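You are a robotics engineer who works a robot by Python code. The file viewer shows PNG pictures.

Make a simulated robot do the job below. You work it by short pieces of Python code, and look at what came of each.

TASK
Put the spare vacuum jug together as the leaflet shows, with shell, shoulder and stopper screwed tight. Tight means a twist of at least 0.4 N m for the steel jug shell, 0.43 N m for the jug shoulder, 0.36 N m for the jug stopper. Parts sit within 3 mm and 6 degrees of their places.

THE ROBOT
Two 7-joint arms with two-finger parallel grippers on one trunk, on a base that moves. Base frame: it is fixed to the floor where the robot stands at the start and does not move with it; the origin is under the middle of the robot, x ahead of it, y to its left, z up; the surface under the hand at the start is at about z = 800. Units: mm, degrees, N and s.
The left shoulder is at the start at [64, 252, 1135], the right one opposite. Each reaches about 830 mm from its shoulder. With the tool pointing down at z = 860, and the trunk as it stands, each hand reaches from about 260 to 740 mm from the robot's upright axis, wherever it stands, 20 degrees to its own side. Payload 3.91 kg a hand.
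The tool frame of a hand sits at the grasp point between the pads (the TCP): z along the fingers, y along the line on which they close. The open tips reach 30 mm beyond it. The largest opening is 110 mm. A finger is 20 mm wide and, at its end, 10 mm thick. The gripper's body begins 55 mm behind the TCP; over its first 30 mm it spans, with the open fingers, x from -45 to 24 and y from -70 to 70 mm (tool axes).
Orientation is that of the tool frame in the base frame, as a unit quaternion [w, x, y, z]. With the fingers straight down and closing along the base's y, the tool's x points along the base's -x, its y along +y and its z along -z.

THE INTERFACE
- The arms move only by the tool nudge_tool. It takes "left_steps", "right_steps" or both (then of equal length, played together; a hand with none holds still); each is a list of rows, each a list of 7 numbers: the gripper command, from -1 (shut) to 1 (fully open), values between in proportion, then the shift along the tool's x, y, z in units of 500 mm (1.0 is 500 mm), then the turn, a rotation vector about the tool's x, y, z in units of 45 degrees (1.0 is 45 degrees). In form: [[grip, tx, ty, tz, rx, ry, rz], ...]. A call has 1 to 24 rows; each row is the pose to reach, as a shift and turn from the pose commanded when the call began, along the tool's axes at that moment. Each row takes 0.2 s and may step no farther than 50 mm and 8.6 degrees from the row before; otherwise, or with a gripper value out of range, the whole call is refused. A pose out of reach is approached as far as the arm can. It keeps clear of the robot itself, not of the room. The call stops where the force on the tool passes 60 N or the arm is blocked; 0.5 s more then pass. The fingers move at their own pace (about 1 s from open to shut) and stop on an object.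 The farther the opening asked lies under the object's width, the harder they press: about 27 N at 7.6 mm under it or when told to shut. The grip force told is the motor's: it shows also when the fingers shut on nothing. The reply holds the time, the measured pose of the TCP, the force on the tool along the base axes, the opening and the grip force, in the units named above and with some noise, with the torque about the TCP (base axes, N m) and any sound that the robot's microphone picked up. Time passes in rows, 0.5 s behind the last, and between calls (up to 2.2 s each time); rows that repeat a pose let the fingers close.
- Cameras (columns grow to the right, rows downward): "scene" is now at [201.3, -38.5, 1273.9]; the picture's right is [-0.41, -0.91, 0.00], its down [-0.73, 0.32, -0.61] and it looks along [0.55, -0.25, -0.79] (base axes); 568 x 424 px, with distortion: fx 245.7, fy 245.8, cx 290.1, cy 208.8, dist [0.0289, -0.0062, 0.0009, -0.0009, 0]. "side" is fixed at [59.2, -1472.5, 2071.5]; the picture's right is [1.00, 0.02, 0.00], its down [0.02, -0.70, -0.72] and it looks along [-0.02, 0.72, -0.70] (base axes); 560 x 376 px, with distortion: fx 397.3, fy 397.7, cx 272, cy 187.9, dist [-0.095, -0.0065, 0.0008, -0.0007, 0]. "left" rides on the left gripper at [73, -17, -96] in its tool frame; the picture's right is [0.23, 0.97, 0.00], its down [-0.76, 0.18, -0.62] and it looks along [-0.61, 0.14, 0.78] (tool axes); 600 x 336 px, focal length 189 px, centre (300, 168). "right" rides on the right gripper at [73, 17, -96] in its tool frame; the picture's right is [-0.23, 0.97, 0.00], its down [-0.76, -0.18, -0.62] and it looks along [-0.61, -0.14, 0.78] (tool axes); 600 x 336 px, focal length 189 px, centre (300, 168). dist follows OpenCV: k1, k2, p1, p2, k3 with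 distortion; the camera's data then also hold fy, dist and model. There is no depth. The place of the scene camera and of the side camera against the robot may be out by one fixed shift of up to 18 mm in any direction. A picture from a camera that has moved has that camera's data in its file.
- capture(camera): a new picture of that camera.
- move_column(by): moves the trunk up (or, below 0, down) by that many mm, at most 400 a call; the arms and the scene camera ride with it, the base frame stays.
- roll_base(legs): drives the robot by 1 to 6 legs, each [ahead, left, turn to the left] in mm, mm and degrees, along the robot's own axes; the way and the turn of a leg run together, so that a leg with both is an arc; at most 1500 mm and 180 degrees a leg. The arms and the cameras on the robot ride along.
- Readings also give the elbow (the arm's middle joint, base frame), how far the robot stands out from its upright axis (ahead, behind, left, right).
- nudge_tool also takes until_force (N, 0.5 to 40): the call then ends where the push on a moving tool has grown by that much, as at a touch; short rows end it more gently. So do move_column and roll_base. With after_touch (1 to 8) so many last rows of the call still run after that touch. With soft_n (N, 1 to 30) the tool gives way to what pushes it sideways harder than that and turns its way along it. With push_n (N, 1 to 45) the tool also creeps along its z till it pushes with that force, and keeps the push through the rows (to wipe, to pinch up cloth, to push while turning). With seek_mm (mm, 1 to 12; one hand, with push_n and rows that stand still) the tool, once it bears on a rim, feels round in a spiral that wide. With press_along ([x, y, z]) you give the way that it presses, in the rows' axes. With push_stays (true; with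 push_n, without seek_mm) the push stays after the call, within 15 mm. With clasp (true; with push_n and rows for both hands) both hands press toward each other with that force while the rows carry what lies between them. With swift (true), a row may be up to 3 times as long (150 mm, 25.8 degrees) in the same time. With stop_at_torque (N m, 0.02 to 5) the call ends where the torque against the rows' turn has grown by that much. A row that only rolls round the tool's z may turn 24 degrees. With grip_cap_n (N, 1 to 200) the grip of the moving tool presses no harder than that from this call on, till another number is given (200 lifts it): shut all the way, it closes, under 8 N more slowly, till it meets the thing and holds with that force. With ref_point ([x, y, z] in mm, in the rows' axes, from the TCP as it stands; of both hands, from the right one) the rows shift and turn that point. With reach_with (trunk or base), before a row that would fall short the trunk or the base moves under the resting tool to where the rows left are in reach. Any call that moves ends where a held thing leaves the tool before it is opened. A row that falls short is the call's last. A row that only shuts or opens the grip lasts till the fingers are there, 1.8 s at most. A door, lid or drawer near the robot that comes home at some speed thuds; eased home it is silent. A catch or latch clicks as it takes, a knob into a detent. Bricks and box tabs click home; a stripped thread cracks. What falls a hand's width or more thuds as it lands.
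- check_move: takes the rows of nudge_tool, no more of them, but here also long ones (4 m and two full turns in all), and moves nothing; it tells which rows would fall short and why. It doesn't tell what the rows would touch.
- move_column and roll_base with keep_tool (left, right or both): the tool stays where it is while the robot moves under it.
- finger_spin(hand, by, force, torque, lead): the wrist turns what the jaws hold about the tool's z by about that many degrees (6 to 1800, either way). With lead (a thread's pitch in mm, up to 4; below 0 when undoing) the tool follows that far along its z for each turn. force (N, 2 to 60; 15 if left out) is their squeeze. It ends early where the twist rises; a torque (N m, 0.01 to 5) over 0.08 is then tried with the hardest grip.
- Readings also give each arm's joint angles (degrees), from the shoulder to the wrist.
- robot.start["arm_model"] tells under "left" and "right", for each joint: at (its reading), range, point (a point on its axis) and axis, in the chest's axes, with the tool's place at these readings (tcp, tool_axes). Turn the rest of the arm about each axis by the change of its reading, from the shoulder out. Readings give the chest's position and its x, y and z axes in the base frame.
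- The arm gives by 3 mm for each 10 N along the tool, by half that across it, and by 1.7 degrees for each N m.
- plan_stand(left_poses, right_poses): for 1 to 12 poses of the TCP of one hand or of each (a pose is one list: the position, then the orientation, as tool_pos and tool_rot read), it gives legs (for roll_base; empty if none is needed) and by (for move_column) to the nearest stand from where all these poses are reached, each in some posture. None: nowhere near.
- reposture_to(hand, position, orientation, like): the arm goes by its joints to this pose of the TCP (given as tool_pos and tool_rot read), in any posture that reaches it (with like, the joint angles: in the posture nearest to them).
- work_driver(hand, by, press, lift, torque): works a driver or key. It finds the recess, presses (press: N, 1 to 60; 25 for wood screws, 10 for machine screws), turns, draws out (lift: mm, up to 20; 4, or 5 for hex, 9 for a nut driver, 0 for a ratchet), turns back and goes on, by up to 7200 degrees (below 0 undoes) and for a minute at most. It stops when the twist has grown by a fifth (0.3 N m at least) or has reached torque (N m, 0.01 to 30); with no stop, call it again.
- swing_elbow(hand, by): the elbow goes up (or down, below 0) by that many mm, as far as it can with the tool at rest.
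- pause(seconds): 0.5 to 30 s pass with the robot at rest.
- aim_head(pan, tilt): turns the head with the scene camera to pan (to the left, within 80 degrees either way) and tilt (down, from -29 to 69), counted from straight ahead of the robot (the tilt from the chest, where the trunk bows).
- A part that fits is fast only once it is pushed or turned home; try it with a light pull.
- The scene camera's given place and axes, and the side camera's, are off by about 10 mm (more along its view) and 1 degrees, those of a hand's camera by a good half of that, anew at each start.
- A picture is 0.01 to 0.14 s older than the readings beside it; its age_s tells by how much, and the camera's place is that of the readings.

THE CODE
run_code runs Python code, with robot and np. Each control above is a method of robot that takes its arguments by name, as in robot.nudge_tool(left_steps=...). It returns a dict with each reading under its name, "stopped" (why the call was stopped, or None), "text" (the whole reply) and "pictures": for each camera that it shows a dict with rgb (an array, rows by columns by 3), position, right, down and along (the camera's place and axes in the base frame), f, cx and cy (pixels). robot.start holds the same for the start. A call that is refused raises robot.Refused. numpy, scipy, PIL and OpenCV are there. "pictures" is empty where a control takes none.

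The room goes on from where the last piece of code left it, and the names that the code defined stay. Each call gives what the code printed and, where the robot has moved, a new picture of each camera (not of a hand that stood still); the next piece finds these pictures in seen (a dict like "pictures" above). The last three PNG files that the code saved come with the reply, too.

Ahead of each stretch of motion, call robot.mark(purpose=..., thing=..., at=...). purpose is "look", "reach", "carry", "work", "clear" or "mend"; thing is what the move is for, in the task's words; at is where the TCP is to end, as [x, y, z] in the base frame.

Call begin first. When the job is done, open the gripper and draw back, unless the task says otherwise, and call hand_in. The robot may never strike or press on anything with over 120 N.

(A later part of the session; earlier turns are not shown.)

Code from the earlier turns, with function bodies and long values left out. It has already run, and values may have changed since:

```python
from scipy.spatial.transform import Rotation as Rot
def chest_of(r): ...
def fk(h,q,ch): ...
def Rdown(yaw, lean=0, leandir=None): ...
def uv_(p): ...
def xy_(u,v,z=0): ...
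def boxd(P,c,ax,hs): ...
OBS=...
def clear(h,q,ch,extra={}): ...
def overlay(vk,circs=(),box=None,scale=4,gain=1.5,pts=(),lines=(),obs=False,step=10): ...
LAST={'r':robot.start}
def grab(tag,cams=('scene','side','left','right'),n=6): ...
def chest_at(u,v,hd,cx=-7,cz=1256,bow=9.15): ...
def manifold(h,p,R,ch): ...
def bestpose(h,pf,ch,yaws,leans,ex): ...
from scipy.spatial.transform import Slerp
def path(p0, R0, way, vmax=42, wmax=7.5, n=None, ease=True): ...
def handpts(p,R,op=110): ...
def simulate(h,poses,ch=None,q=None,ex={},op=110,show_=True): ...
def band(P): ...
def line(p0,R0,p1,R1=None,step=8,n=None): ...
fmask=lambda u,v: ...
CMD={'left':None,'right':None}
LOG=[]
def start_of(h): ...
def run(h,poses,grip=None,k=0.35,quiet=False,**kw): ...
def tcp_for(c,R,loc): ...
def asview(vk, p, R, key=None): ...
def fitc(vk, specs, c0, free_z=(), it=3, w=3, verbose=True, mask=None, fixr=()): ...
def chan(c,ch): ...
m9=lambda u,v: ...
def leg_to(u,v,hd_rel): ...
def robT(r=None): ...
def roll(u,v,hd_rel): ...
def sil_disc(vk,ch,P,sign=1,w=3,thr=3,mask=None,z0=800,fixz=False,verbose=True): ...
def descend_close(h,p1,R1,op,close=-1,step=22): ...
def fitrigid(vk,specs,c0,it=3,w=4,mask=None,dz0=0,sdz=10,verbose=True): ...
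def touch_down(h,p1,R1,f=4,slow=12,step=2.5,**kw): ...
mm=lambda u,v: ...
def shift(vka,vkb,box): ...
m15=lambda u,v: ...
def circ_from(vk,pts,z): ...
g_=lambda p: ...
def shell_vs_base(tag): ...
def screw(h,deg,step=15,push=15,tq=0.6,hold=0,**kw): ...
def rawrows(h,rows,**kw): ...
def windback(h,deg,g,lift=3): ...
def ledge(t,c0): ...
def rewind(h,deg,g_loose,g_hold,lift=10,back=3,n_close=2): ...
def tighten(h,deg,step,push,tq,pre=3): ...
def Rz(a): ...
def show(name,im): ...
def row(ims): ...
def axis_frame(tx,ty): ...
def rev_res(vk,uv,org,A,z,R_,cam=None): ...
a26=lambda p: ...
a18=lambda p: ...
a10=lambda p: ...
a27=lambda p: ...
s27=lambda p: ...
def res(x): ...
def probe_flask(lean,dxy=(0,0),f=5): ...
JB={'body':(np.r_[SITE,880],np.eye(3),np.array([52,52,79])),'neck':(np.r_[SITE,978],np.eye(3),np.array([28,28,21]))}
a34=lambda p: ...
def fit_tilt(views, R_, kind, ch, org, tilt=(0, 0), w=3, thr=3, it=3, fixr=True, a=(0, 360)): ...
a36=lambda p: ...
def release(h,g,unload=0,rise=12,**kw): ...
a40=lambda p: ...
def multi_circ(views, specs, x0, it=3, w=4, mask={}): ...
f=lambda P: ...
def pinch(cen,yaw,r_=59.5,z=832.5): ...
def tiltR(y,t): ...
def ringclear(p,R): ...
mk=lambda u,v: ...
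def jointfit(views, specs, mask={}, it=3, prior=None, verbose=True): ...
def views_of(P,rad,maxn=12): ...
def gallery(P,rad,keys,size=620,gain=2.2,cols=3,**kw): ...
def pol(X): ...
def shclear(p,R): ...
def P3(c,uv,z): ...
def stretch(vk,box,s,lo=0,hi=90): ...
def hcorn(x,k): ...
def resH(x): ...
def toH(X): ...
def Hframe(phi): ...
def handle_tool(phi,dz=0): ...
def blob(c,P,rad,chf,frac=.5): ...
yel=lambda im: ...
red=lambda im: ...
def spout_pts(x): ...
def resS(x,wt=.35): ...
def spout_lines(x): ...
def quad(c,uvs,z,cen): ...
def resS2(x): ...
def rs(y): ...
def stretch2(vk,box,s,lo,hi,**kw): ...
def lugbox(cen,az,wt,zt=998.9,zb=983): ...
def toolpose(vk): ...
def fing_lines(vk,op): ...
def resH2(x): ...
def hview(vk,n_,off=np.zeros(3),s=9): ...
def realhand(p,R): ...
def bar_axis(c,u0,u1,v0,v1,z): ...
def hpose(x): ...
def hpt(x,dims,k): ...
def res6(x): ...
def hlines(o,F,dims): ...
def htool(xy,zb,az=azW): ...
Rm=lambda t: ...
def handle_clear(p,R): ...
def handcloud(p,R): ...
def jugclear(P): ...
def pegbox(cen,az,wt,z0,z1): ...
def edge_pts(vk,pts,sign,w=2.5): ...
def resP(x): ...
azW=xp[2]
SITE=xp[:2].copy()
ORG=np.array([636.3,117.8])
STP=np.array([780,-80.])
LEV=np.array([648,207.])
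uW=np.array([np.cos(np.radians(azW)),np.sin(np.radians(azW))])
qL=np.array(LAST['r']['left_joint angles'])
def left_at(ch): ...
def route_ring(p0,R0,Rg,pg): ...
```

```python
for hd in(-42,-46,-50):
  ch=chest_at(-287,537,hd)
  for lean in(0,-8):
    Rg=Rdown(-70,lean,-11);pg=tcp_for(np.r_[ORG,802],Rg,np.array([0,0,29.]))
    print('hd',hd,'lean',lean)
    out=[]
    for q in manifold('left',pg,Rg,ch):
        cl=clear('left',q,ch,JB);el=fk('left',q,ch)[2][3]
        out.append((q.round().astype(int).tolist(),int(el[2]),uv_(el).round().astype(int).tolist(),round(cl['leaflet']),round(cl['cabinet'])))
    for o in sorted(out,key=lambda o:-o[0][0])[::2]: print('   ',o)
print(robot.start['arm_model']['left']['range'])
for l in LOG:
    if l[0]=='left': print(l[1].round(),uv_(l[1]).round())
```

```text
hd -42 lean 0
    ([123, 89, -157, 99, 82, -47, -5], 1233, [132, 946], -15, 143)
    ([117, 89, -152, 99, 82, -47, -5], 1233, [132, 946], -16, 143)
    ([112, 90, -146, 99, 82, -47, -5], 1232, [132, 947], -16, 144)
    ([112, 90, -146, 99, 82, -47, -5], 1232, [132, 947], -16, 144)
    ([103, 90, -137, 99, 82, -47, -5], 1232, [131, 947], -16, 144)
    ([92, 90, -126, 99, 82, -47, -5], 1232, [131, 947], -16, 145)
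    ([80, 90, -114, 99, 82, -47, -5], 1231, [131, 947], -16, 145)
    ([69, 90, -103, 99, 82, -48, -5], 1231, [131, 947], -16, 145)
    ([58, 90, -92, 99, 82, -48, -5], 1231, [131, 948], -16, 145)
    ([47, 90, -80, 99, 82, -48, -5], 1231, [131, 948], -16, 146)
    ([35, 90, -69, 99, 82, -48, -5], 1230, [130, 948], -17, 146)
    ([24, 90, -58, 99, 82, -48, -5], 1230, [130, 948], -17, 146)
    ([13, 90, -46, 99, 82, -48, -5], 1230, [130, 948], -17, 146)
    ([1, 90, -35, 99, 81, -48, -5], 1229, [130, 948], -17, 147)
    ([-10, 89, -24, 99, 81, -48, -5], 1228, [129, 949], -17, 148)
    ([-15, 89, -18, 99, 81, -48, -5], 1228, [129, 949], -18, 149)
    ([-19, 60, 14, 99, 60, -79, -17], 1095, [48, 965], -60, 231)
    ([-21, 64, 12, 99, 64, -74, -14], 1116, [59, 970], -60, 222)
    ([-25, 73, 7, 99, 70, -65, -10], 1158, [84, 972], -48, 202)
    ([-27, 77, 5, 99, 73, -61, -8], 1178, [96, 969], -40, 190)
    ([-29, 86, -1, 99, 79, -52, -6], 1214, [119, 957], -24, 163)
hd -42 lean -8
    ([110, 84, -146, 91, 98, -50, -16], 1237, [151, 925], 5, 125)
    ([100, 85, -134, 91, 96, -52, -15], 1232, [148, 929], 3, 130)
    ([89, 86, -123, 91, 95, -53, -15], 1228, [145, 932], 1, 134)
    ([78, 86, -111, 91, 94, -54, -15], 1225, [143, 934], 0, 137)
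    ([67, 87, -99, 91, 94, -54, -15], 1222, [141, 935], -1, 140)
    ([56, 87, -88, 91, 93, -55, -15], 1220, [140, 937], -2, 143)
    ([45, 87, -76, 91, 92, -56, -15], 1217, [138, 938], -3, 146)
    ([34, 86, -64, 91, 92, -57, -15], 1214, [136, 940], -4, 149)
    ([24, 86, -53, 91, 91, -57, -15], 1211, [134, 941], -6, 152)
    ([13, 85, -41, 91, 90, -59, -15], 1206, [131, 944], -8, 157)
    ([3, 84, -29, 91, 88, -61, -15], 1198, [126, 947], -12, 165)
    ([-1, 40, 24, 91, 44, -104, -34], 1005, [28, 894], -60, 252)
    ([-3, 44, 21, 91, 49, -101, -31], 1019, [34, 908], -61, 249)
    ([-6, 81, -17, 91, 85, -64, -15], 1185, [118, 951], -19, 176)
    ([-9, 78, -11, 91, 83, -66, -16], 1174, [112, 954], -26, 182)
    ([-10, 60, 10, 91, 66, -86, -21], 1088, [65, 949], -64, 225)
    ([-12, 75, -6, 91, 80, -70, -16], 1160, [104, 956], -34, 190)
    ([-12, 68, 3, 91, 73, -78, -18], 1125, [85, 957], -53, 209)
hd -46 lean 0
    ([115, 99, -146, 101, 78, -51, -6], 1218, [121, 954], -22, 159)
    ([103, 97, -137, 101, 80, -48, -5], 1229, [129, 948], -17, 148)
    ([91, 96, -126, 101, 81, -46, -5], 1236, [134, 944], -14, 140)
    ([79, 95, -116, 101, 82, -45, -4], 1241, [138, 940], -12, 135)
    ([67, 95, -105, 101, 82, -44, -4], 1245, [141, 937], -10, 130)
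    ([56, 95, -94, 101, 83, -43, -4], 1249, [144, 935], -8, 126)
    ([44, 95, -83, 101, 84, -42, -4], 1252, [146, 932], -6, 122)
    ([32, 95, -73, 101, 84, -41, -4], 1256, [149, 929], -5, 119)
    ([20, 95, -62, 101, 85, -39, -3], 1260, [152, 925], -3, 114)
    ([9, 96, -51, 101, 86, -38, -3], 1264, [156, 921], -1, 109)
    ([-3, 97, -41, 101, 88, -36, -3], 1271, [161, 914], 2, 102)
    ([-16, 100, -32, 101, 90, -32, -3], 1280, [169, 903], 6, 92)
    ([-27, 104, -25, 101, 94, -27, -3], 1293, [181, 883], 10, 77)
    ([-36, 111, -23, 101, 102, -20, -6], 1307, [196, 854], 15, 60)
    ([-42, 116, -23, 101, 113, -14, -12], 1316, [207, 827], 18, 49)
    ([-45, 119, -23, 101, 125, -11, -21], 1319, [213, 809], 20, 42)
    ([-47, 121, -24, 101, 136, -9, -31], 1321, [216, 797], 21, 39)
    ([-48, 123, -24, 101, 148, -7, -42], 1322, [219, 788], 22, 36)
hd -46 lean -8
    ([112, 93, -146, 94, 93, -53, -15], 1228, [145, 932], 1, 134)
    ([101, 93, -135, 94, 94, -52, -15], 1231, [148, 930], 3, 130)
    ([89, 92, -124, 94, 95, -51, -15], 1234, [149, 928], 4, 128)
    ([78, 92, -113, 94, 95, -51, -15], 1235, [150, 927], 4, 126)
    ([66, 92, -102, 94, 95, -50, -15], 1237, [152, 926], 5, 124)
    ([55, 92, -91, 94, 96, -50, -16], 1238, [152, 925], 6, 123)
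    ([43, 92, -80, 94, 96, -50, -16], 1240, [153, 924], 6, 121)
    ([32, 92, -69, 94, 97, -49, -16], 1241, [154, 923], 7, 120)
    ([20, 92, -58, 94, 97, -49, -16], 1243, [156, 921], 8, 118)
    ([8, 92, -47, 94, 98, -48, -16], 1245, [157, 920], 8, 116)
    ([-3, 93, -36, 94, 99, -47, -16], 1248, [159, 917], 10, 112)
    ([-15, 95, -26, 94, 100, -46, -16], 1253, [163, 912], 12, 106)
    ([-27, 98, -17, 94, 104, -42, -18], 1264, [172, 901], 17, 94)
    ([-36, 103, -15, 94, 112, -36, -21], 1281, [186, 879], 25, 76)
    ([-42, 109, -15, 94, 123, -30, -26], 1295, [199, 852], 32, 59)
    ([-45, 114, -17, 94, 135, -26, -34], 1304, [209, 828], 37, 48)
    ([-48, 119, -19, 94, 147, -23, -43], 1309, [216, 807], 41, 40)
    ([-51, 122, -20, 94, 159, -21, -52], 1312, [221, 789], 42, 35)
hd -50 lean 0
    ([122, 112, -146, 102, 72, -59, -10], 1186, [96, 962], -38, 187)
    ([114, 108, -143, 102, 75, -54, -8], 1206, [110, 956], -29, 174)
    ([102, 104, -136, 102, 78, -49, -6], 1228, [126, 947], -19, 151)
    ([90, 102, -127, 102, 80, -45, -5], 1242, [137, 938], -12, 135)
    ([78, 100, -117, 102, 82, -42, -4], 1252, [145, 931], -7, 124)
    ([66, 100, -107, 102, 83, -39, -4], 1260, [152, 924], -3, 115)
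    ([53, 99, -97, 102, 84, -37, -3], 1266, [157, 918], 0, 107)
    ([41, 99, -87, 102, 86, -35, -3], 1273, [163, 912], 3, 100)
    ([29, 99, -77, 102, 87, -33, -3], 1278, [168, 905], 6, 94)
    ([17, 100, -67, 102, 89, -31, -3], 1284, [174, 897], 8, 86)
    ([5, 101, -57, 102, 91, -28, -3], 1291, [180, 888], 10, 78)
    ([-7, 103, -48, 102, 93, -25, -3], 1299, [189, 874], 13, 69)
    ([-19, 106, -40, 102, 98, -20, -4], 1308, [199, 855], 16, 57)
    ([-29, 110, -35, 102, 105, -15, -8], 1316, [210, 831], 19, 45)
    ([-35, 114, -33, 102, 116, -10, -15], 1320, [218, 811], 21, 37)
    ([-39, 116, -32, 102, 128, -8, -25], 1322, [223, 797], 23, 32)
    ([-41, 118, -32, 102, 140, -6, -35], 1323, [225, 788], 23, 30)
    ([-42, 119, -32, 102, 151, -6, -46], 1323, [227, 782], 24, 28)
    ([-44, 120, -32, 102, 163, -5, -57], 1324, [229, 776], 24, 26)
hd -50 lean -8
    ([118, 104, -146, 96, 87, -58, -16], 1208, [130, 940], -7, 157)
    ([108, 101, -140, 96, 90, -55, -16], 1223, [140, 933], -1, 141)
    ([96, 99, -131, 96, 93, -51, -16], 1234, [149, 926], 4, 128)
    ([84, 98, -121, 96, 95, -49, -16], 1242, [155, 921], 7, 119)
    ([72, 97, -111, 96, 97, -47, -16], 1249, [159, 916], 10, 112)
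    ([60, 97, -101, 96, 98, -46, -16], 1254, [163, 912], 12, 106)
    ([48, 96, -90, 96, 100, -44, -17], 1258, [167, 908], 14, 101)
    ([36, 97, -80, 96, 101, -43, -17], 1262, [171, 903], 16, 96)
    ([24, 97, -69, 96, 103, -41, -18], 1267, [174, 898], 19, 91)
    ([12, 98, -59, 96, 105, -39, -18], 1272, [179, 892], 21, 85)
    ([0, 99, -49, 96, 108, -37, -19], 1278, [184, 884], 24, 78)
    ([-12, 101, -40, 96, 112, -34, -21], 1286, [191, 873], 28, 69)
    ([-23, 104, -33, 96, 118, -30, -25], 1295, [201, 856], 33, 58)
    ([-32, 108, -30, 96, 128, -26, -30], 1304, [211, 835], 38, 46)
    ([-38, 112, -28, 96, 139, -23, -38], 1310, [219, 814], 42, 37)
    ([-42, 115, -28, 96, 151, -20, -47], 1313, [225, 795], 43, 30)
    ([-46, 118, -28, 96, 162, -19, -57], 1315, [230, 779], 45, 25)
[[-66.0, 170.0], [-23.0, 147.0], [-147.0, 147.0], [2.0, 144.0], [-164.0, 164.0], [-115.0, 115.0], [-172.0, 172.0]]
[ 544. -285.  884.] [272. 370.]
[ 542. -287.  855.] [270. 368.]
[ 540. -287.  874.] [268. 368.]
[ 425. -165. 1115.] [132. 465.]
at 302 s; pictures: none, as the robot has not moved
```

```python
print(chest_of(LAST['r']),chest_at(-286,423,45))
def mani(h,p,R,ch,ex,step=3):
    out=[]
    for q in manifold(h,p,R,ch):
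        cl=clear(h,q,ch,ex);cl.pop('counter');el=fk(h,q,ch)[2][3]
        out.append((q.round().astype(int).tolist(),int(el[2]),uv_(el).round().astype(int).tolist(),{k:round(v) for k,v in cl.items() if v<70}))
    for o in sorted(out,key=lambda o:o[1])[::step]: print('    ',o)
    if not out: print('     none')
for hd in(55,68):
    ch=chest_at(-287,537,hd,cx=-13,cz=1258,bow=8.7);print('HD',hd)
    print(' ring');mani('right',np.r_[ORG,831],Rdown(60),ch,JB,4)
    print(' stopper');mani('right',np.r_[STP,850],Rdown(120),ch,JB,4)
    print(' lever');mani('right',np.r_[LEV,832],Rdown(10),ch,JB,4)
    print(' jug');mani('right',np.r_[SITE,1080],Rdown(90),ch,{},4)
```

```text
(array([  -5.2, -133.3, 1257.9]), array([[ 0.8206, -0.5577,  0.1249],
       [ 0.5513,  0.8301,  0.0839],
       [-0.1504,  0.    ,  0.9886]])) (array([ 3.87890015e-01, -1.30630648e+02,  1.25600000e+03]), array([[ 0.81848841, -0.5591929 ,  0.1318333 ],
       [ 0.5520774 ,  0.82903757,  0.08892268],
       [-0.15901969,  0.        ,  0.98727541]]))
HD 55
 ring
     ([45, 6, 5, 62, 2, -99, -23], 1004, [79, 555], {'leaflet': -53, 'body': 33, 'neck': 49})
     ([45, 11, -5, 62, 12, -98, -17], 1007, [99, 538], {'leaflet': -53, 'body': 11, 'neck': 23, 'spout': 48})
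     ([45, 17, -14, 62, 22, -96, -11], 1015, [120, 523], {'leaflet': -44, 'body': -5, 'neck': -3, 'spout': 25})
     ([47, 22, -24, 62, 32, -94, -6], 1027, [140, 511], {'leaflet': -36, 'body': -7, 'neck': -26, 'handle': 53, 'spout': 5})
     ([50, 27, -35, 62, 41, -90, -2], 1042, [159, 503], {'leaflet': -30, 'body': 5, 'neck': -44, 'handle': 35, 'spout': -10})
     ([56, 32, -51, 62, 54, -84, 4], 1070, [184, 496], {'leaflet': -24, 'body': 32, 'neck': -28, 'handle': 21, 'spout': -8})
     ([67, 37, -74, 62, 69, -75, 9], 1111, [208, 499], {'leaflet': -13, 'neck': 13, 'handle': 36, 'spout': 29})
     ([79, 37, -98, 62, 84, -65, 12], 1153, [221, 512], {'leaflet': -1, 'neck': 55})
     ([90, 34, -121, 62, 101, -55, 11], 1193, [222, 536], {'leaflet': 4})
     ([98, 28, -142, 62, 120, -45, 6], 1226, [211, 566], {'leaflet': 6})
 stopper
     ([54, 26, 19, 40, 4, -90, -107], 1067, [182, 496], {'leaflet': 40, 'wall': -2, 'body': 29, 'neck': -31, 'handle': -24, 'spout': -11})
     ([57, 21, 34, 40, -12, -90, -114], 1069, [173, 519], {'leaflet': 18, 'wall': -2, 'body': 32, 'neck': -21, 'handle': -15, 'spout': 10})
     ([59, 18, 44, 40, -23, -89, -118], 1074, [169, 534], {'leaflet': 5, 'wall': -2, 'body': 40, 'neck': -7, 'handle': -7, 'spout': 26})
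     ([62, 16, 54, 40, -34, -87, -121], 1082, [167, 548], {'leaflet': -6, 'wall': -2, 'body': 48, 'neck': 9, 'handle': 1, 'spout': 43})
     ([55, 41, -25, 40, 46, -84, -93], 1093, [212, 448], {'wall': -2, 'body': 50, 'neck': -5, 'handle': -21, 'spout': -1})
     ([60, 46, -48, 40, 65, -78, -89], 1117, [225, 438], {'wall': -2, 'body': 63, 'neck': 17, 'handle': -9, 'spout': 24})
     ([68, 49, -73, 40, 82, -71, -87], 1142, [235, 437], {'wall': -2, 'neck': 38, 'handle': 4, 'spout': 51})
     ([78, 50, -97, 40, 99, -65, -87], 1166, [242, 444], {'wall': -2, 'neck': 54, 'handle': 17})
     ([86, 48, -121, 40, 118, -59, -89], 1187, [245, 458], {'wall': -2, 'neck': 63, 'handle': 29})
     ([93, 44, -143, 40, 138, -53, -94], 1204, [244, 477], {'wall': -2, 'handle': 36})
 lever
     ([66, 3, -4, 24, 5, -81, 33], 1098, [104, 632], {'leaflet': -67})
     ([66, -1, 13, 24, -11, -81, 30], 1099, [95, 639], {'leaflet': -71})
     ([67, -3, 24, 24, -22, -80, 27], 1101, [89, 644], {'leaflet': -71})
     ([68, -5, 35, 24, -33, -79, 25], 1104, [85, 649], {'leaflet': -69})
     ([69, -7, 46, 24, -43, -78, 23], 1109, [81, 654], {'leaflet': -66})
     ([71, 11, -55, 24, 54, -76, 43], 1114, [130, 620], {'leaflet': -52})
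     ([74, 13, -73, 24, 70, -73, 45], 1123, [136, 620], {'leaflet': -47})
     ([78, 13, -95, 24, 91, -68, 46], 1137, [140, 624], {'leaflet': -42})
     ([83, 12, -118, 24, 113, -63, 45], 1150, [140, 630], {'leaflet': -37})
     ([86, 9, -140, 24, 135, -59, 42], 1160, [135, 639], {'leaflet': -34})
 jug
     ([153, 112, -129, 134, 86, -111, -18], 1160, [158, 180], {'cabinet': 61})
     ([129, 107, -112, 134, 89, -102, -18], 1208, [159, 165], {'cabinet': 61})
     ([105, 106, -92, 134, 92, -94, -18], 1246, [158, 160], {'cabinet': 61})
     ([81, 107, -73, 134, 94, -87, -18], 1283, [156, 160], {'cabinet': 61})
     ([57, 110, -54, 134, 97, -78, -19], 1330, [152, 166], {'cabinet': 58})
     ([35, 119, -40, 134, 103, -64, -22], 1396, [144, 191], {'cabinet': 55})
     ([17, 133, -35, 134, 113, -47, -28], 1471, [128, 247], {'cabinet': 57})
     ([5, 146, -35, 134, 129, -32, -42], 1519, [111, 317], {'cabinet': 61})
HD 68
 ring
     ([33, 9, 22, 80, -1, -106, -27], 967, [68, 571], {'leaflet': -57, 'body': 45, 'neck': 67})
     ([35, 3, 30, 80, -11, -105, -34], 970, [46, 596], {'leaflet': -58})
     ([39, -2, 38, 80, -20, -103, -41], 979, [26, 622], {'leaflet': -69})
     ([44, -7, 47, 80, -29, -100, -48], 993, [10, 648], {'leaflet': -67})
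     ([32, 41, -21, 80, 45, -92, 6], 1031, [194, 489], {'leaflet': -9, 'body': -7, 'neck': -68, 'handle': -3, 'spout': -28})
     ([41, 52, -43, 80, 59, -82, 13], 1079, [231, 485], {'leaflet': -1, 'body': 41, 'neck': -20, 'handle': -4, 'spout': 9})
     ([55, 57, -67, 80, 70, -72, 18], 1123, [253, 494], {'leaflet': 11, 'neck': 25, 'handle': 34, 'spout': 56})
     ([71, 59, -91, 80, 79, -63, 21], 1163, [265, 510], {'leaflet': 17, 'neck': 64})
     ([87, 57, -115, 80, 89, -54, 22], 1200, [268, 533], {'leaflet': 22, 'cabinet': 67})
     ([100, 51, -138, 80, 102, -44, 20], 1238, [262, 565], {'leaflet': 25, 'cabinet': 37})
 stopper
     ([36, 30, 42, 61, 2, -100, -112], 1016, [173, 518], {'leaflet': 18, 'wall': -2, 'body': -20, 'neck': -42, 'handle': -25, 'spout': 0})
     ([32, 34, 34, 61, 12, -99, -106], 1020, [183, 492], {'leaflet': 44, 'wall': -2, 'body': -18, 'neck': -68, 'handle': -37, 'spout': -26})
     ([28, 39, 25, 61, 23, -97, -100], 1028, [194, 469], {'leaflet': 68, 'wall': -2, 'body': -10, 'neck': -71, 'handle': -45, 'spout': -46})
     ([24, 50, 8, 61, 44, -91, -90], 1058, [219, 431], {'wall': -2, 'body': 21, 'neck': -40, 'handle': -37, 'spout': -30})
     ([25, 61, -12, 61, 63, -81, -83], 1100, [243, 410], {'wall': -2, 'body': 60, 'neck': 3, 'handle': -16, 'spout': 20})
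     ([33, 69, -36, 61, 77, -72, -80], 1140, [260, 408], {'wall': -1, 'neck': 40, 'handle': 6, 'spout': 62})
     ([47, 73, -61, 61, 88, -65, -79], 1168, [270, 414], {'wall': -2, 'neck': 64, 'handle': 21})
     ([64, 74, -86, 61, 97, -60, -79], 1189, [276, 424], {'wall': -2, 'handle': 32})
     ([81, 74, -111, 61, 106, -55, -80], 1208, [280, 436], {'cabinet': 55, 'wall': -2, 'handle': 40})
     ([97, 71, -136, 61, 118, -50, -83], 1228, [282, 454], {'cabinet': 36, 'wall': -2, 'handle': 49})
 lever
     ([45, 12, 8, 59, 5, -97, 34], 1012, [100, 623], {'leaflet': -56})
     ([48, 5, 23, 59, -11, -97, 25], 1014, [70, 647], {'leaflet': -61})
     ([50, 0, 32, 59, -21, -95, 20], 1021, [53, 664], {'leaflet': -70})
     ([53, -4, 42, 59, -31, -93, 14], 1032, [38, 682], {'leaflet': -67})
     ([57, -8, 52, 59, -40, -90, 10], 1047, [27, 699], {'leaflet': -62})
     ([53, 36, -43, 59, 52, -84, 57], 1070, [195, 580], {'leaflet': -42, 'body': 54, 'neck': 25, 'handle': 53, 'spout': 68})
     ([63, 41, -66, 59, 68, -76, 62], 1108, [218, 584], {'leaflet': -10, 'neck': 45, 'handle': 66})
     ([75, 43, -90, 59, 83, -67, 65], 1147, [229, 596], {'leaflet': 0})
     ([86, 41, -114, 59, 99, -57, 64], 1183, [230, 615], {'leaflet': 4})
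     ([95, 36, -136, 59, 117, -48, 61], 1215, [220, 641], {'leaflet': 5})
 jug
     ([130, 132, -101, 140, 87, -114, -23], 1146, [134, 192], {'cabinet': 61})
     ([109, 130, -91, 140, 91, -100, -23], 1218, [131, 171], {'cabinet': 61})
     ([85, 132, -80, 140, 95, -83, -24], 1306, [126, 170], {'cabinet': 61})
     ([61, 136, -71, 140, 101, -65, -27], 1395, [120, 198], {'cabinet': 61})
     ([39, 143, -65, 140, 109, -46, -33], 1474, [113, 258], {'cabinet': 61})
at 302 s; pictures: none, as the robot has not moved
```

```python
def jsim(h,qa,qb,ch,ex,n=30,op=20):
    worst={};Ps=[]
    for i,t in enumerate(np.linspace(0,1,n)):
        q=qa+(qb-qa)*t;p,R,_=fk(h,q,ch);Ps.append(p);cl=clear(h,q,ch,ex)
        for n_,b in {**OBS,**ex}.items(): cl[n_]=min(cl[n_],min(boxd(P,*b) for P in handpts(p,R,op)))
        for k,v in cl.items():
            if v<worst.get(k,(1e9,))[0]: worst[k]=(round(v),i)
    print('  joint line',worst,[np.r_[uv_(p),p[2]].round().astype(int).tolist() for p in Ps[::5]])
hd=-50;ch=chest_at(-287,537,hd,cx=-13,cz=1258,bow=8.7);p0,R0=left_at(ch);print(uv_(p0),p0)
for lean in (0,-4):
  Rg=Rdown(-70,lean,-11);pg=tcp_for(np.r_[ORG,802],Rg,np.array([0,0,29.]))
  print('grasp, lean',lean);mani('left',pg,Rg,ch,JB,3)
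ph=pg+[0,0,70];print('hover');mani('left',ph,Rg,ch,JB,3)
M=manifold('left',ph,Rg,ch)
for q1 in (20,-5,-25):
    qb=min(M,key=lambda q:abs(q[0]-q1)+ (0 if q[1]>85 else 100));print(qb.round());jsim('left',qL,qb,ch,JB)
    simulate('left',line(ph,Rg,pg),ch=ch,q=qb,ex=JB,op=20)
```

```text
[123.08392391 415.97684768] [ 406.41877116 -211.66825521 1113.8630387 ]
grasp, lean 0
     ([119, 109, -146, 102, 74, -56, -8], 1199, [106, 959], {'leaflet': -32})
     ([102, 103, -136, 102, 78, -48, -6], 1230, [128, 946], {'leaflet': -18})
     ([84, 100, -123, 102, 81, -43, -4], 1247, [142, 935], {'leaflet': -9})
     ([65, 99, -107, 102, 83, -40, -4], 1259, [151, 926], {'leaflet': -3})
     ([47, 98, -92, 102, 85, -37, -3], 1267, [158, 917], {'leaflet': 1})
     ([29, 98, -76, 102, 87, -34, -3], 1276, [165, 909], {'leaflet': 5})
     ([11, 100, -61, 102, 89, -31, -3], 1284, [173, 898], {'leaflet': 8})
     ([-7, 102, -47, 102, 93, -26, -3], 1295, [184, 881], {'leaflet': 11})
     ([-24, 107, -36, 102, 100, -19, -5], 1309, [199, 852], {'leaflet': 16, 'cabinet': 56})
     ([-36, 113, -31, 102, 114, -12, -13], 1319, [214, 817], {'leaflet': 20, 'cabinet': 41})
     ([-41, 117, -30, 102, 131, -8, -28], 1322, [221, 796], {'leaflet': 22, 'cabinet': 34})
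     ([-44, 119, -30, 102, 149, -6, -44], 1323, [225, 784], {'leaflet': 23, 'cabinet': 30})
grasp, lean -4
     ([117, 105, -146, 98, 81, -56, -12], 1208, [121, 949], {'leaflet': -18})
     ([102, 101, -136, 98, 86, -50, -11], 1230, [137, 938], {'leaflet': -8})
     ([84, 98, -122, 98, 89, -46, -10], 1245, [148, 928], {'leaflet': -1})
     ([66, 97, -107, 98, 91, -43, -10], 1255, [156, 921], {'leaflet': 3})
     ([48, 97, -91, 98, 93, -41, -11], 1262, [162, 914], {'leaflet': 7})
     ([30, 97, -75, 98, 95, -38, -11], 1269, [168, 907], {'leaflet': 10})
     ([12, 98, -60, 98, 98, -35, -11], 1277, [174, 897], {'leaflet': 14})
     ([-6, 100, -45, 98, 102, -32, -13], 1287, [184, 883], {'leaflet': 19})
     ([-24, 105, -34, 98, 110, -25, -16], 1301, [197, 858], {'leaflet': 25, 'cabinet': 60})
     ([-35, 111, -29, 98, 125, -19, -26], 1312, [212, 826], {'leaflet': 30, 'cabinet': 44})
     ([-42, 116, -29, 98, 142, -15, -39], 1317, [221, 800], {'leaflet': 32, 'cabinet': 34})
     ([-46, 119, -29, 98, 160, -13, -54], 1319, [226, 781], {'leaflet': 34, 'cabinet': 29})
hover
     ([153, 133, -137, 106, 59, -100, -23], 1069, [37, 941], {'leaflet': -48})
     ([139, 124, -137, 106, 69, -88, -17], 1129, [56, 967], {'leaflet': -24})
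     ([122, 116, -132, 106, 77, -76, -14], 1186, [78, 974], {'leaflet': -1})
     ([104, 110, -123, 106, 83, -67, -12], 1229, [98, 969], {'leaflet': 17})
     ([86, 107, -111, 106, 88, -60, -11], 1260, [113, 959], {'leaflet': 31})
     ([67, 106, -98, 106, 92, -54, -11], 1284, [126, 947], {'leaflet': 38})
     ([48, 106, -84, 106, 96, -48, -11], 1304, [138, 933], {'leaflet': 44})
     ([30, 107, -71, 106, 100, -43, -13], 1324, [150, 916], {'leaflet': 49})
     ([12, 110, -59, 106, 107, -36, -15], 1344, [164, 892], {'leaflet': 49, 'cabinet': 70})
     ([-5, 114, -50, 106, 117, -28, -21], 1363, [179, 860], {'leaflet': 49, 'cabinet': 58})
     ([-17, 119, -45, 106, 132, -22, -31], 1376, [192, 826], {'leaflet': 49, 'cabinet': 48})
     ([-24, 123, -43, 106, 149, -18, -45], 1382, [202, 797], {'leaflet': 49, 'cabinet': 42})
     ([-28, 126, -43, 106, 163, -17, -57], 1384, [207, 779], {'leaflet': 49, 'cabinet': 39})
[ 18. 109. -62. 106. 104. -38. -14.]
  joint line {'leaflet': (-31, 14), 'cabinet': (23, 0), 'wall': (174, 29), 'counter': (56, 24), 'body': (-15, 11), 'neck': (-23, 11), 'handle': (-4, 11), 'spout': (-3, 4)} [[123, 416, 1114], [139, 439, 1049], [162, 481, 989], [190, 544, 937], [222, 626, 901], [256, 716, 890]]
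rows 9 end q [ 15.  98. -62.  98.  97. -36. -11.] elbow [ 548.  253. 1276.] {'leaflet': (14, 8), 'cabinet': (79, 0), 'wall': (174, 0), 'counter': (-1, 8), 'body': (185, 8), 'neck': (202, 2), 'handle': (196, 0), 'spout': (270, 0)}
[ -5. 114. -50. 106. 117. -28. -21.]
  joint line {'leaflet': (-33, 14), 'cabinet': (23, 0), 'wall': (174, 29), 'counter': (53, 23), 'body': (-2, 12), 'neck': (-23, 9), 'handle': (2, 10), 'spout': (3, 9)} [[123, 416, 1114], [130, 444, 1040], [147, 492, 976], [174, 562, 925], [209, 648, 894], [250, 733, 890]]
rows 9 end q [-14. 102. -40.  98. 105. -29. -14.] elbow [ 559.  225. 1293.] {'leaflet': (22, 8), 'cabinet': (63, 0), 'wall': (174, 0), 'counter': (-1, 8), 'body': (185, 8), 'neck': (202, 2), 'handle': (196, 0), 'spout': (270, 0)}
[-24. 123. -43. 106. 149. -18. -45.]
  joint line {'leaflet': (-34, 15), 'cabinet': (23, 0), 'wall': (174, 29), 'counter': (63, 23), 'body': (-2, 10), 'neck': (-24, 8), 'handle': (24, 9), 'spout': (10, 8)} [[123, 416, 1114], [113, 455, 1034], [121, 509, 974], [149, 583, 928], [192, 669, 903], [244, 746, 899]]
rows 9 end q [-43. 116. -29.  98. 146. -14. -42.] elbow [ 576.  143. 1319.] {'leaflet': (33, 8), 'cabinet': (33, 8), 'wall': (174, 0), 'counter': (-1, 8), 'body': (185, 8), 'neck': (202, 2), 'handle': (196, 0), 'spout': (270, 0)}
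at 302 s; pictures: none, as the robot has not moved
```

```python
for hd in(-46,-50):
  print('HD',hd)
  ch=chest_at(-287,537,hd,cx=-13,cz=1258,bow=8.7);p0,R0=left_at(ch)
  Rg=Rdown(-70,-3,-11);pg=tcp_for(np.r_[ORG,802],Rg,np.array([0,0,29.]));ph=pg+[0,0,70]
  P=path(p0,R0,[(xy_(255,545,1085),Rdown(-78)),(xy_(300,690,1010),Rdown(-72,-3,-11)),(ph,Rg)])
  q=simulate('left',P,ch=ch,q=qL,ex=JB,op=20)
  M=manifold('left',ph,Rg,ch);qb=min(M,key=lambda q:abs(fk('left',q,ch)[2][3][2]-1362))
  q=simulate('left',line(ph,Rg,pg),ch=ch,q=qb,ex=JB,op=20)
  pj=np.r_[SITE,1085]
  P=path(pg,Rg,[(ph,Rg),(xy_(295,660,1050),Rg),(xy_(255,540,1090),Rg),(pj,Rg)])
  q=simulate('left',P,ch=ch,q=q,ex=JB,op=34)
  q=simulate('left',line(pj,Rg,pj-[0,0,54]),ch=ch,q=q,ex={},op=34)
  q=simulate('left',line(pj-[0,0,54],Rg,pj),ch=ch,q=q,ex={},op=34)
  Rt=Rdown(-11);ps=np.r_[STP,845]
  P=path(pj,Rg,[(xy_(290,560,1060),Rdown(-50)),(xy_(400,610,960),Rdown(-20)),(ps+[0,0,50],Rt),(ps,Rt)])
  q=simulate('left',P,ch=ch,q=q,ex=JB,op=100)
  P=path(ps,Rt,[(ps+[0,0,50],Rt),(xy_(400,615,970),Rt),(xy_(290,570,1085),Rt),(pj+[0,0,10],Rt)])
  q=simulate('left',P,ch=ch,q=q,ex=JB,op=80)
```

```text
HD -46
rows 13 end q [  87.  102. -110.  105.   86.  -61.  -10.] elbow [ 498.  331. 1253.] {'leaflet': (24, 10), 'cabinet': (27, 4), 'wall': (164, 7), 'counter': (70, 12), 'body': (81, 4), 'neck': (32, 3), 'handle': (49, 3), 'spout': (48, 1)}
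rows 9 end q [-40. 109. -18.  97. 111. -25. -15.] elbow [ 559.  210. 1301.] {'leaflet': (22, 8), 'cabinet': (64, 0), 'wall': (176, 8), 'counter': (0, 8), 'body': (185, 8), 'neck': (202, 2), 'handle': (197, 8), 'spout': (269, 0)}
rows 13 end q [-28. 146.  16. 110. 132. -50.  17.] elbow [ 496.   55. 1462.] {'leaflet': (20, 2), 'cabinet': (-2, 6), 'wall': (169, 6), 'counter': (25, 0), 'body': (84, 12), 'neck': (23, 12), 'handle': (35, 11), 'spout': (28, 12)}
rows 7 end q [-36. 146.  16. 110. 127. -43.  20.] elbow [ 511.   33. 1435.] {'leaflet': (66, 6), 'cabinet': (40, 5), 'wall': (240, 6), 'counter': (200, 6)}
rows 7 end q [-29. 145.  17. 110. 130. -51.  18.] elbow [ 501.   59. 1458.] {'leaflet': (72, 0), 'cabinet': (40, 0), 'wall': (240, 6), 'counter': (207, 0)}
ik short at 9 15.7
ik short at 10 35.3
ik short at 11 45.1
rows 12 end q [-65. 138.  -1.  67. 163. -33.  19.] elbow [ 563.   33. 1295.] {'leaflet': (61, 4), 'cabinet': (-16, 4), 'wall': (41, 9), 'counter': (15, 11), 'body': (42, 4), 'neck': (5, 2), 'handle': (7, 4), 'spout': (23, 0)}
ik short at 0 29.6
ik short at 1 4.7
rows 13 end q [-26. 146.  16. 112. 128. -50.  80.] elbow [ 493.   60. 1469.] {'leaflet': (61, 9), 'cabinet': (-30, 5), 'wall': (41, 1), 'counter': (38, 0), 'body': (80, 6), 'neck': (31, 9), 'handle': (22, 6), 'spout': (41, 12)}
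HD -50
rows 14 end q [  90.  108. -114.  107.   85.  -60.  -10.] elbow [ 496.  328. 1255.] {'leaflet': (24, 11), 'cabinet': (25, 0), 'wall': (164, 8), 'counter': (70, 13), 'body': (82, 5), 'neck': (32, 4), 'handle': (47, 3), 'spout': (45, 2)}
rows 9 end q [ -6. 101. -46.  99. 100. -30. -10.] elbow [ 555.  235. 1290.] {'leaflet': (18, 8), 'cabinet': (67, 0), 'wall': (176, 8), 'counter': (0, 8), 'body': (185, 8), 'neck': (202, 2), 'handle': (197, 8), 'spout': (269, 0)}
rows 13 end q [-23. 146.   7. 114. 134. -46.  16.] elbow [ 494.   43. 1476.] {'leaflet': (20, 2), 'cabinet': (-1, 7), 'wall': (169, 6), 'counter': (25, 0), 'body': (84, 12), 'neck': (23, 12), 'handle': (35, 11), 'spout': (28, 12)}
rows 7 end q [-31. 146.   7. 114. 130. -39.  19.] elbow [ 507.   16. 1451.] {'leaflet': (66, 6), 'cabinet': (39, 6), 'wall': (240, 6), 'counter': (200, 6)}
rows 7 end q [-23. 145.   8. 114. 133. -47.  16.] elbow [ 497.   46. 1474.] {'leaflet': (72, 0), 'cabinet': (39, 0), 'wall': (240, 6), 'counter': (207, 0)}
ik short at 9 2.8
ik short at 10 22.6
ik short at 11 32.4
rows 12 end q [-65. 133.  -2.  67. 163. -34.  18.] elbow [ 574.   23. 1290.] {'leaflet': (61, 4), 'cabinet': (-21, 5), 'wall': (37, 9), 'counter': (15, 11), 'body': (42, 4), 'neck': (5, 2), 'handle': (7, 4), 'spout': (23, 0)}
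ik short at 0 16.7
rows 13 end q [-21. 146.   8. 116. 130. -46.  79.] elbow [ 489.   48. 1483.] {'leaflet': (61, 9), 'cabinet': (-34, 5), 'wall': (36, 1), 'counter': (38, 0), 'body': (80, 6), 'neck': (31, 9), 'handle': (22, 6), 'spout': (41, 12)}
at 302 s; pictures: none, as the robot has not moved
```

```python
robot.mark(purpose='reach',thing='orange sealing ring',at=[636.3,117.8,831])
r=roll(-287,537,-48)
r=robot.aim_head(pan=45,tilt=48);LAST['r']=r
print(r['text'])
```

```text
rolled None [17.9, -18.9, -58.0] [-295.  531.] {'left': array([ 413., -191., 1114.]), 'right': array([-287., -588., 1010.])}
time: 307.9
left_tool_pos: [413.0, -190.9, 1114.6]
left_tool_rot: [0.0, 0.654, 0.756, 0.0]
left_ft_force: [0.1, 0.0, -0.6]
left_wrist_torque: [-0.01, 0.0, 0.02]
left_opening: 13.9
left_grip_force: 0.1
left_joint angles: [105.2, 55.8, -88.3, 124.1, 97.1, -93.9, 44.6]
left_elbow: [570.6, 73.6, 1281.7]
right_tool_pos: [-287.1, -589.1, 1010.4]
right_tool_rot: [0.175, 0.352, 0.92, -0.003]
right_ft_force: [0.0, -0.2, 0.1]
right_wrist_torque: [0.02, -0.01, 0.04]
right_opening: 34.4
right_grip_force: 0.1
right_joint angles: [-27.1, 67.1, 42.5, 104.0, 85.3, -82.6, -17.6]
right_elbow: [-480.4, -285.6, 1151.5]
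trunk travel left (down, up): [-508.0, 7.0]
robot x, y, heading: [17.9, -18.9, -58.0]
stands out: [406.0, 280.0, 575.0, 667.0]
chest position: [16.0, -5.3, 1257.6]
chest axes: [[0.5287, -0.8353, -0.1505], [0.845, 0.5348, 0.0], [0.0805, -0.1271, 0.9886]]
head pan, tilt: [45.0, 48.0]
stops so far: 1
at 308 s; pictures: scene, right, left, side
```

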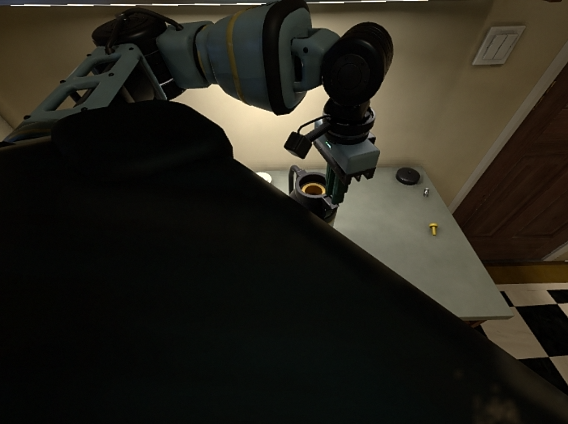

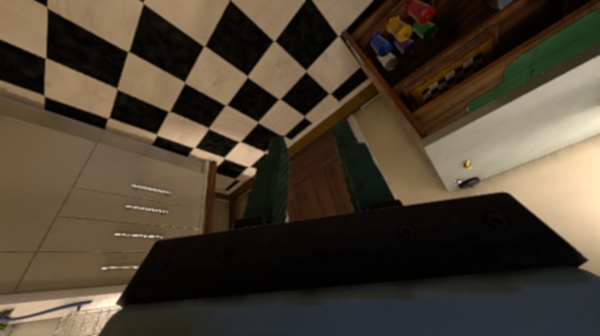

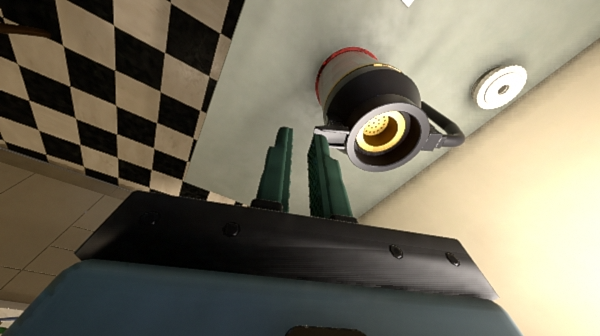

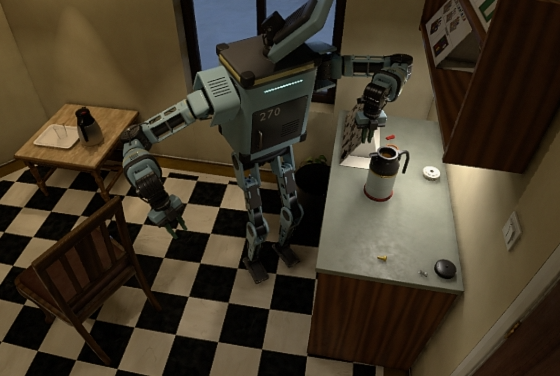

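```python
grab('81')
asview('left81',*CMD['left'],key='left81c')
show('a.png',overlay('left81c',[(*SITE,1002.5,19.72),(*SITE,1026,42.5),(*SITE,1026,34)],(305,35,475,185),10,1.3))
show('b.png',overlay('left81c',[(*STP,824,40)],(460,55,540,120),16,1.0))
```

```text
at 308 s; pictures: a.png, b.png
```

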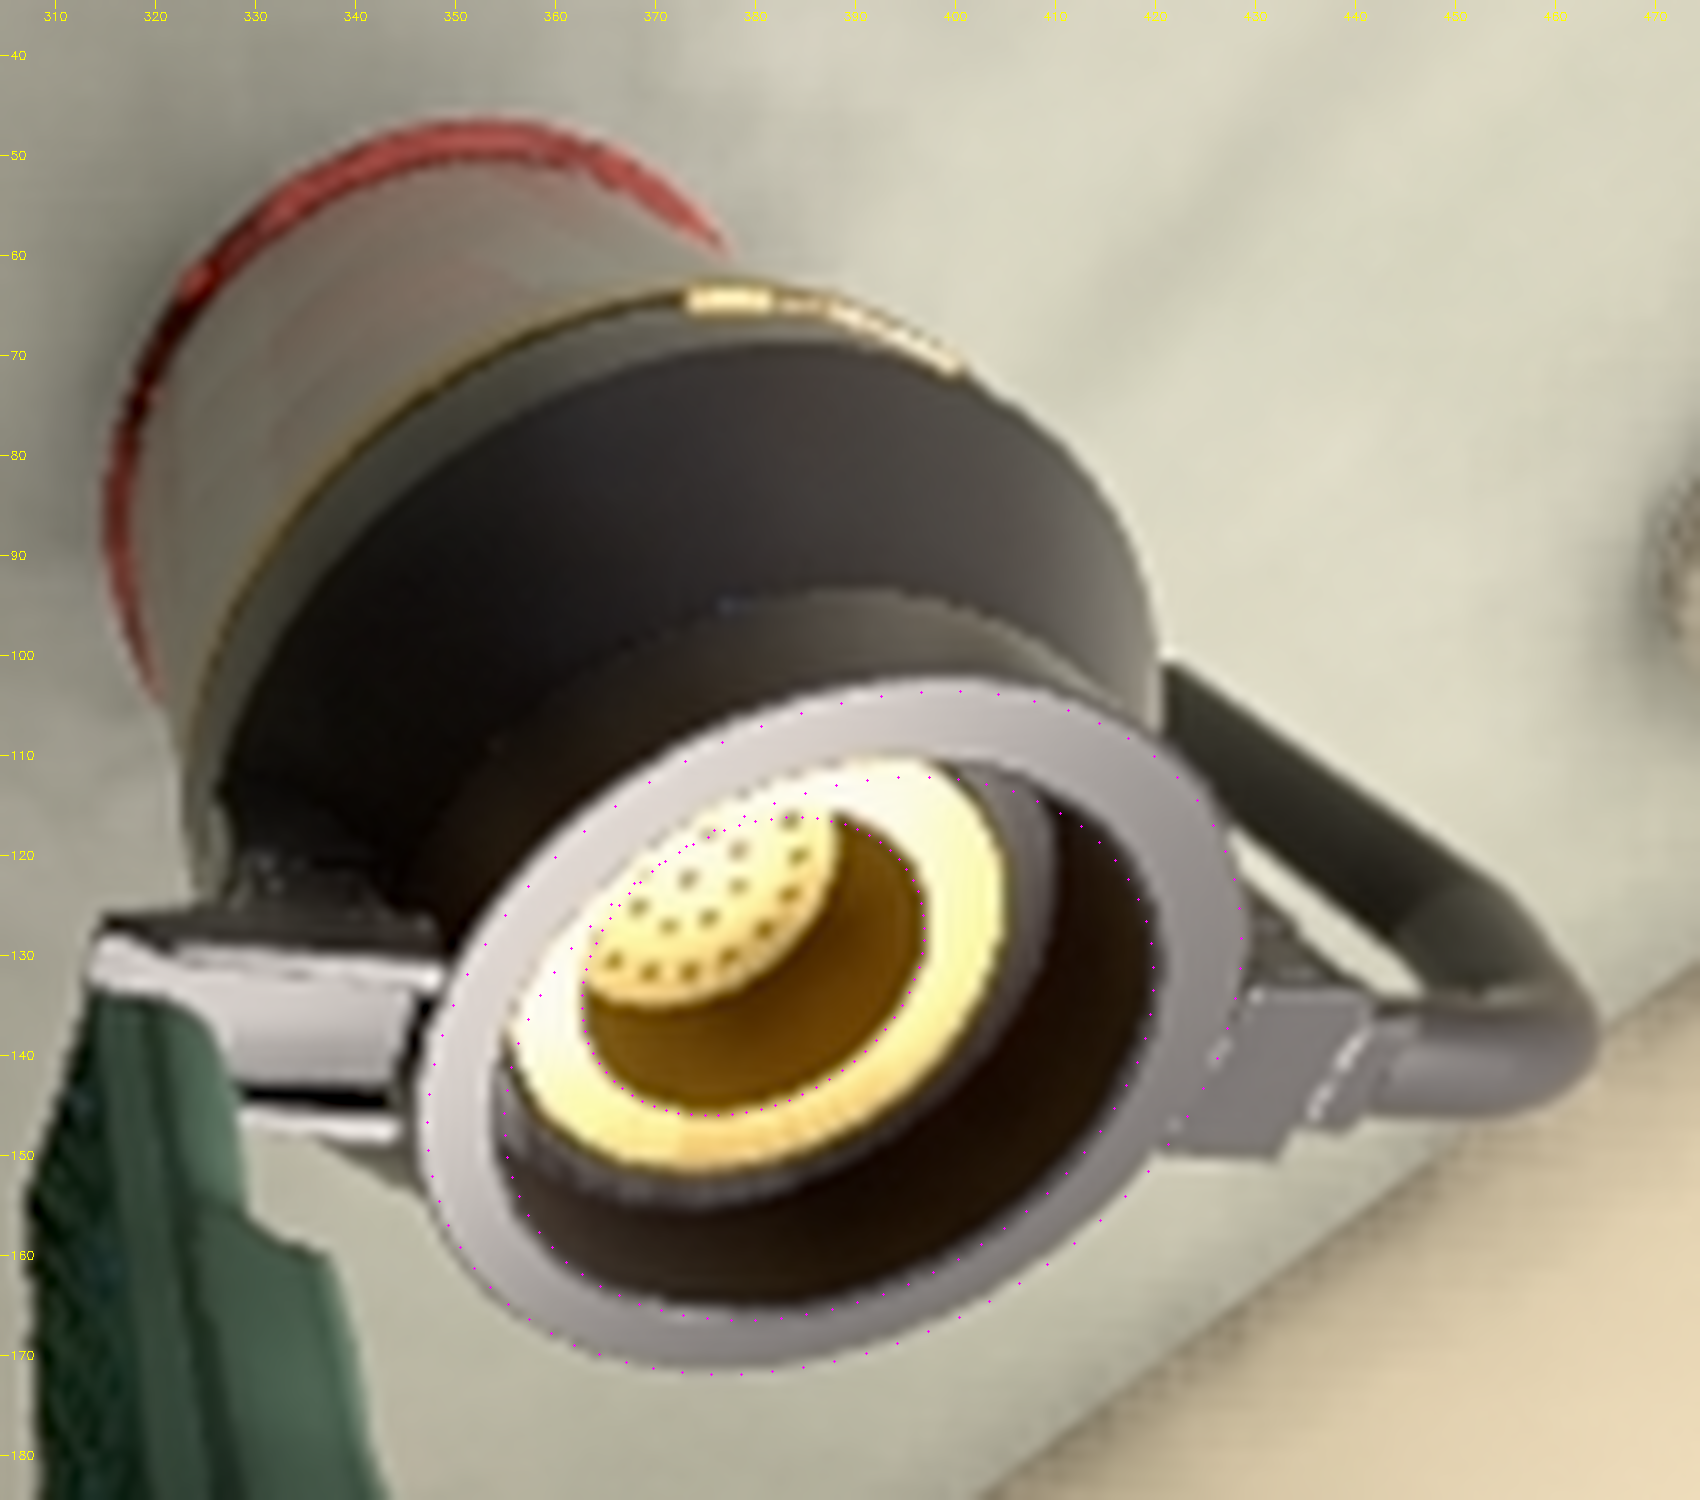

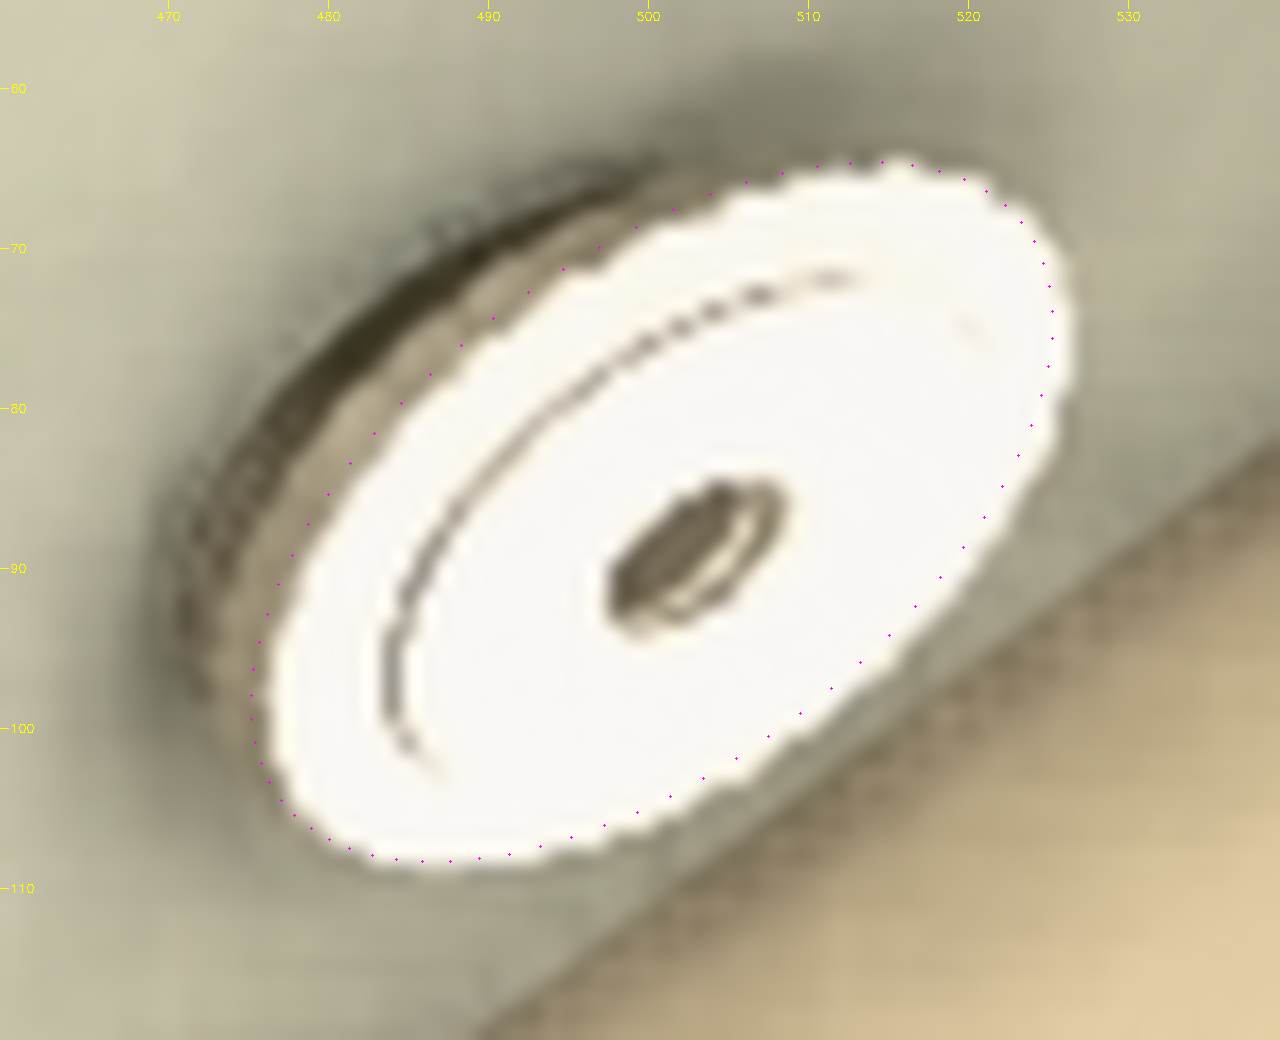

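```python
x=multi_circ(['left81c'],[('+','R',3,(-60,130),1002.5,2),('-','R',3,(-110,110),1002.5,3),('+','lg',.02,(-100,90),4,5),('-','lg',.02,(100,170),4,6),('-','lg',.02,(-130,-20),4,6),('+','g',2,(-130,-20),4,6)][:4]+[('+','g',2,(-130,-20),4,6)],[513.7,-187.2,19.7,28,1026,34.3,42.5])
x2=multi_circ(['left81c'],[('+','R',3,(-60,130),1002.5,2),('-','lg',.02,(-90,90),3,4)],[*x[:2],19.7,1000,34.4],w=3)
show('a.png',stretch2('left81c',(335,90,440,180),16,0,140,circs=[(*x[:2],1002.5,x[2]),(*x[:2],1002.5,x[3]),(*x[:2],x[4],x[5]),(*x[:2],x[4],x[6]),(*x2[:2],x2[3],x2[4])]))
```

```text
[ 513.11 -186.77   20.3    28.36 1025.02   34.28   43.32] [57, 57, 60, 60, 60] [-0.03, -0.05, -0.06, -0.16, 0.25] 0.35
[ 514.   -185.91   19.41  994.04   35.09] [59, 47] [0.01, -0.04] 0.59
at 308 s; pictures: a.png
```

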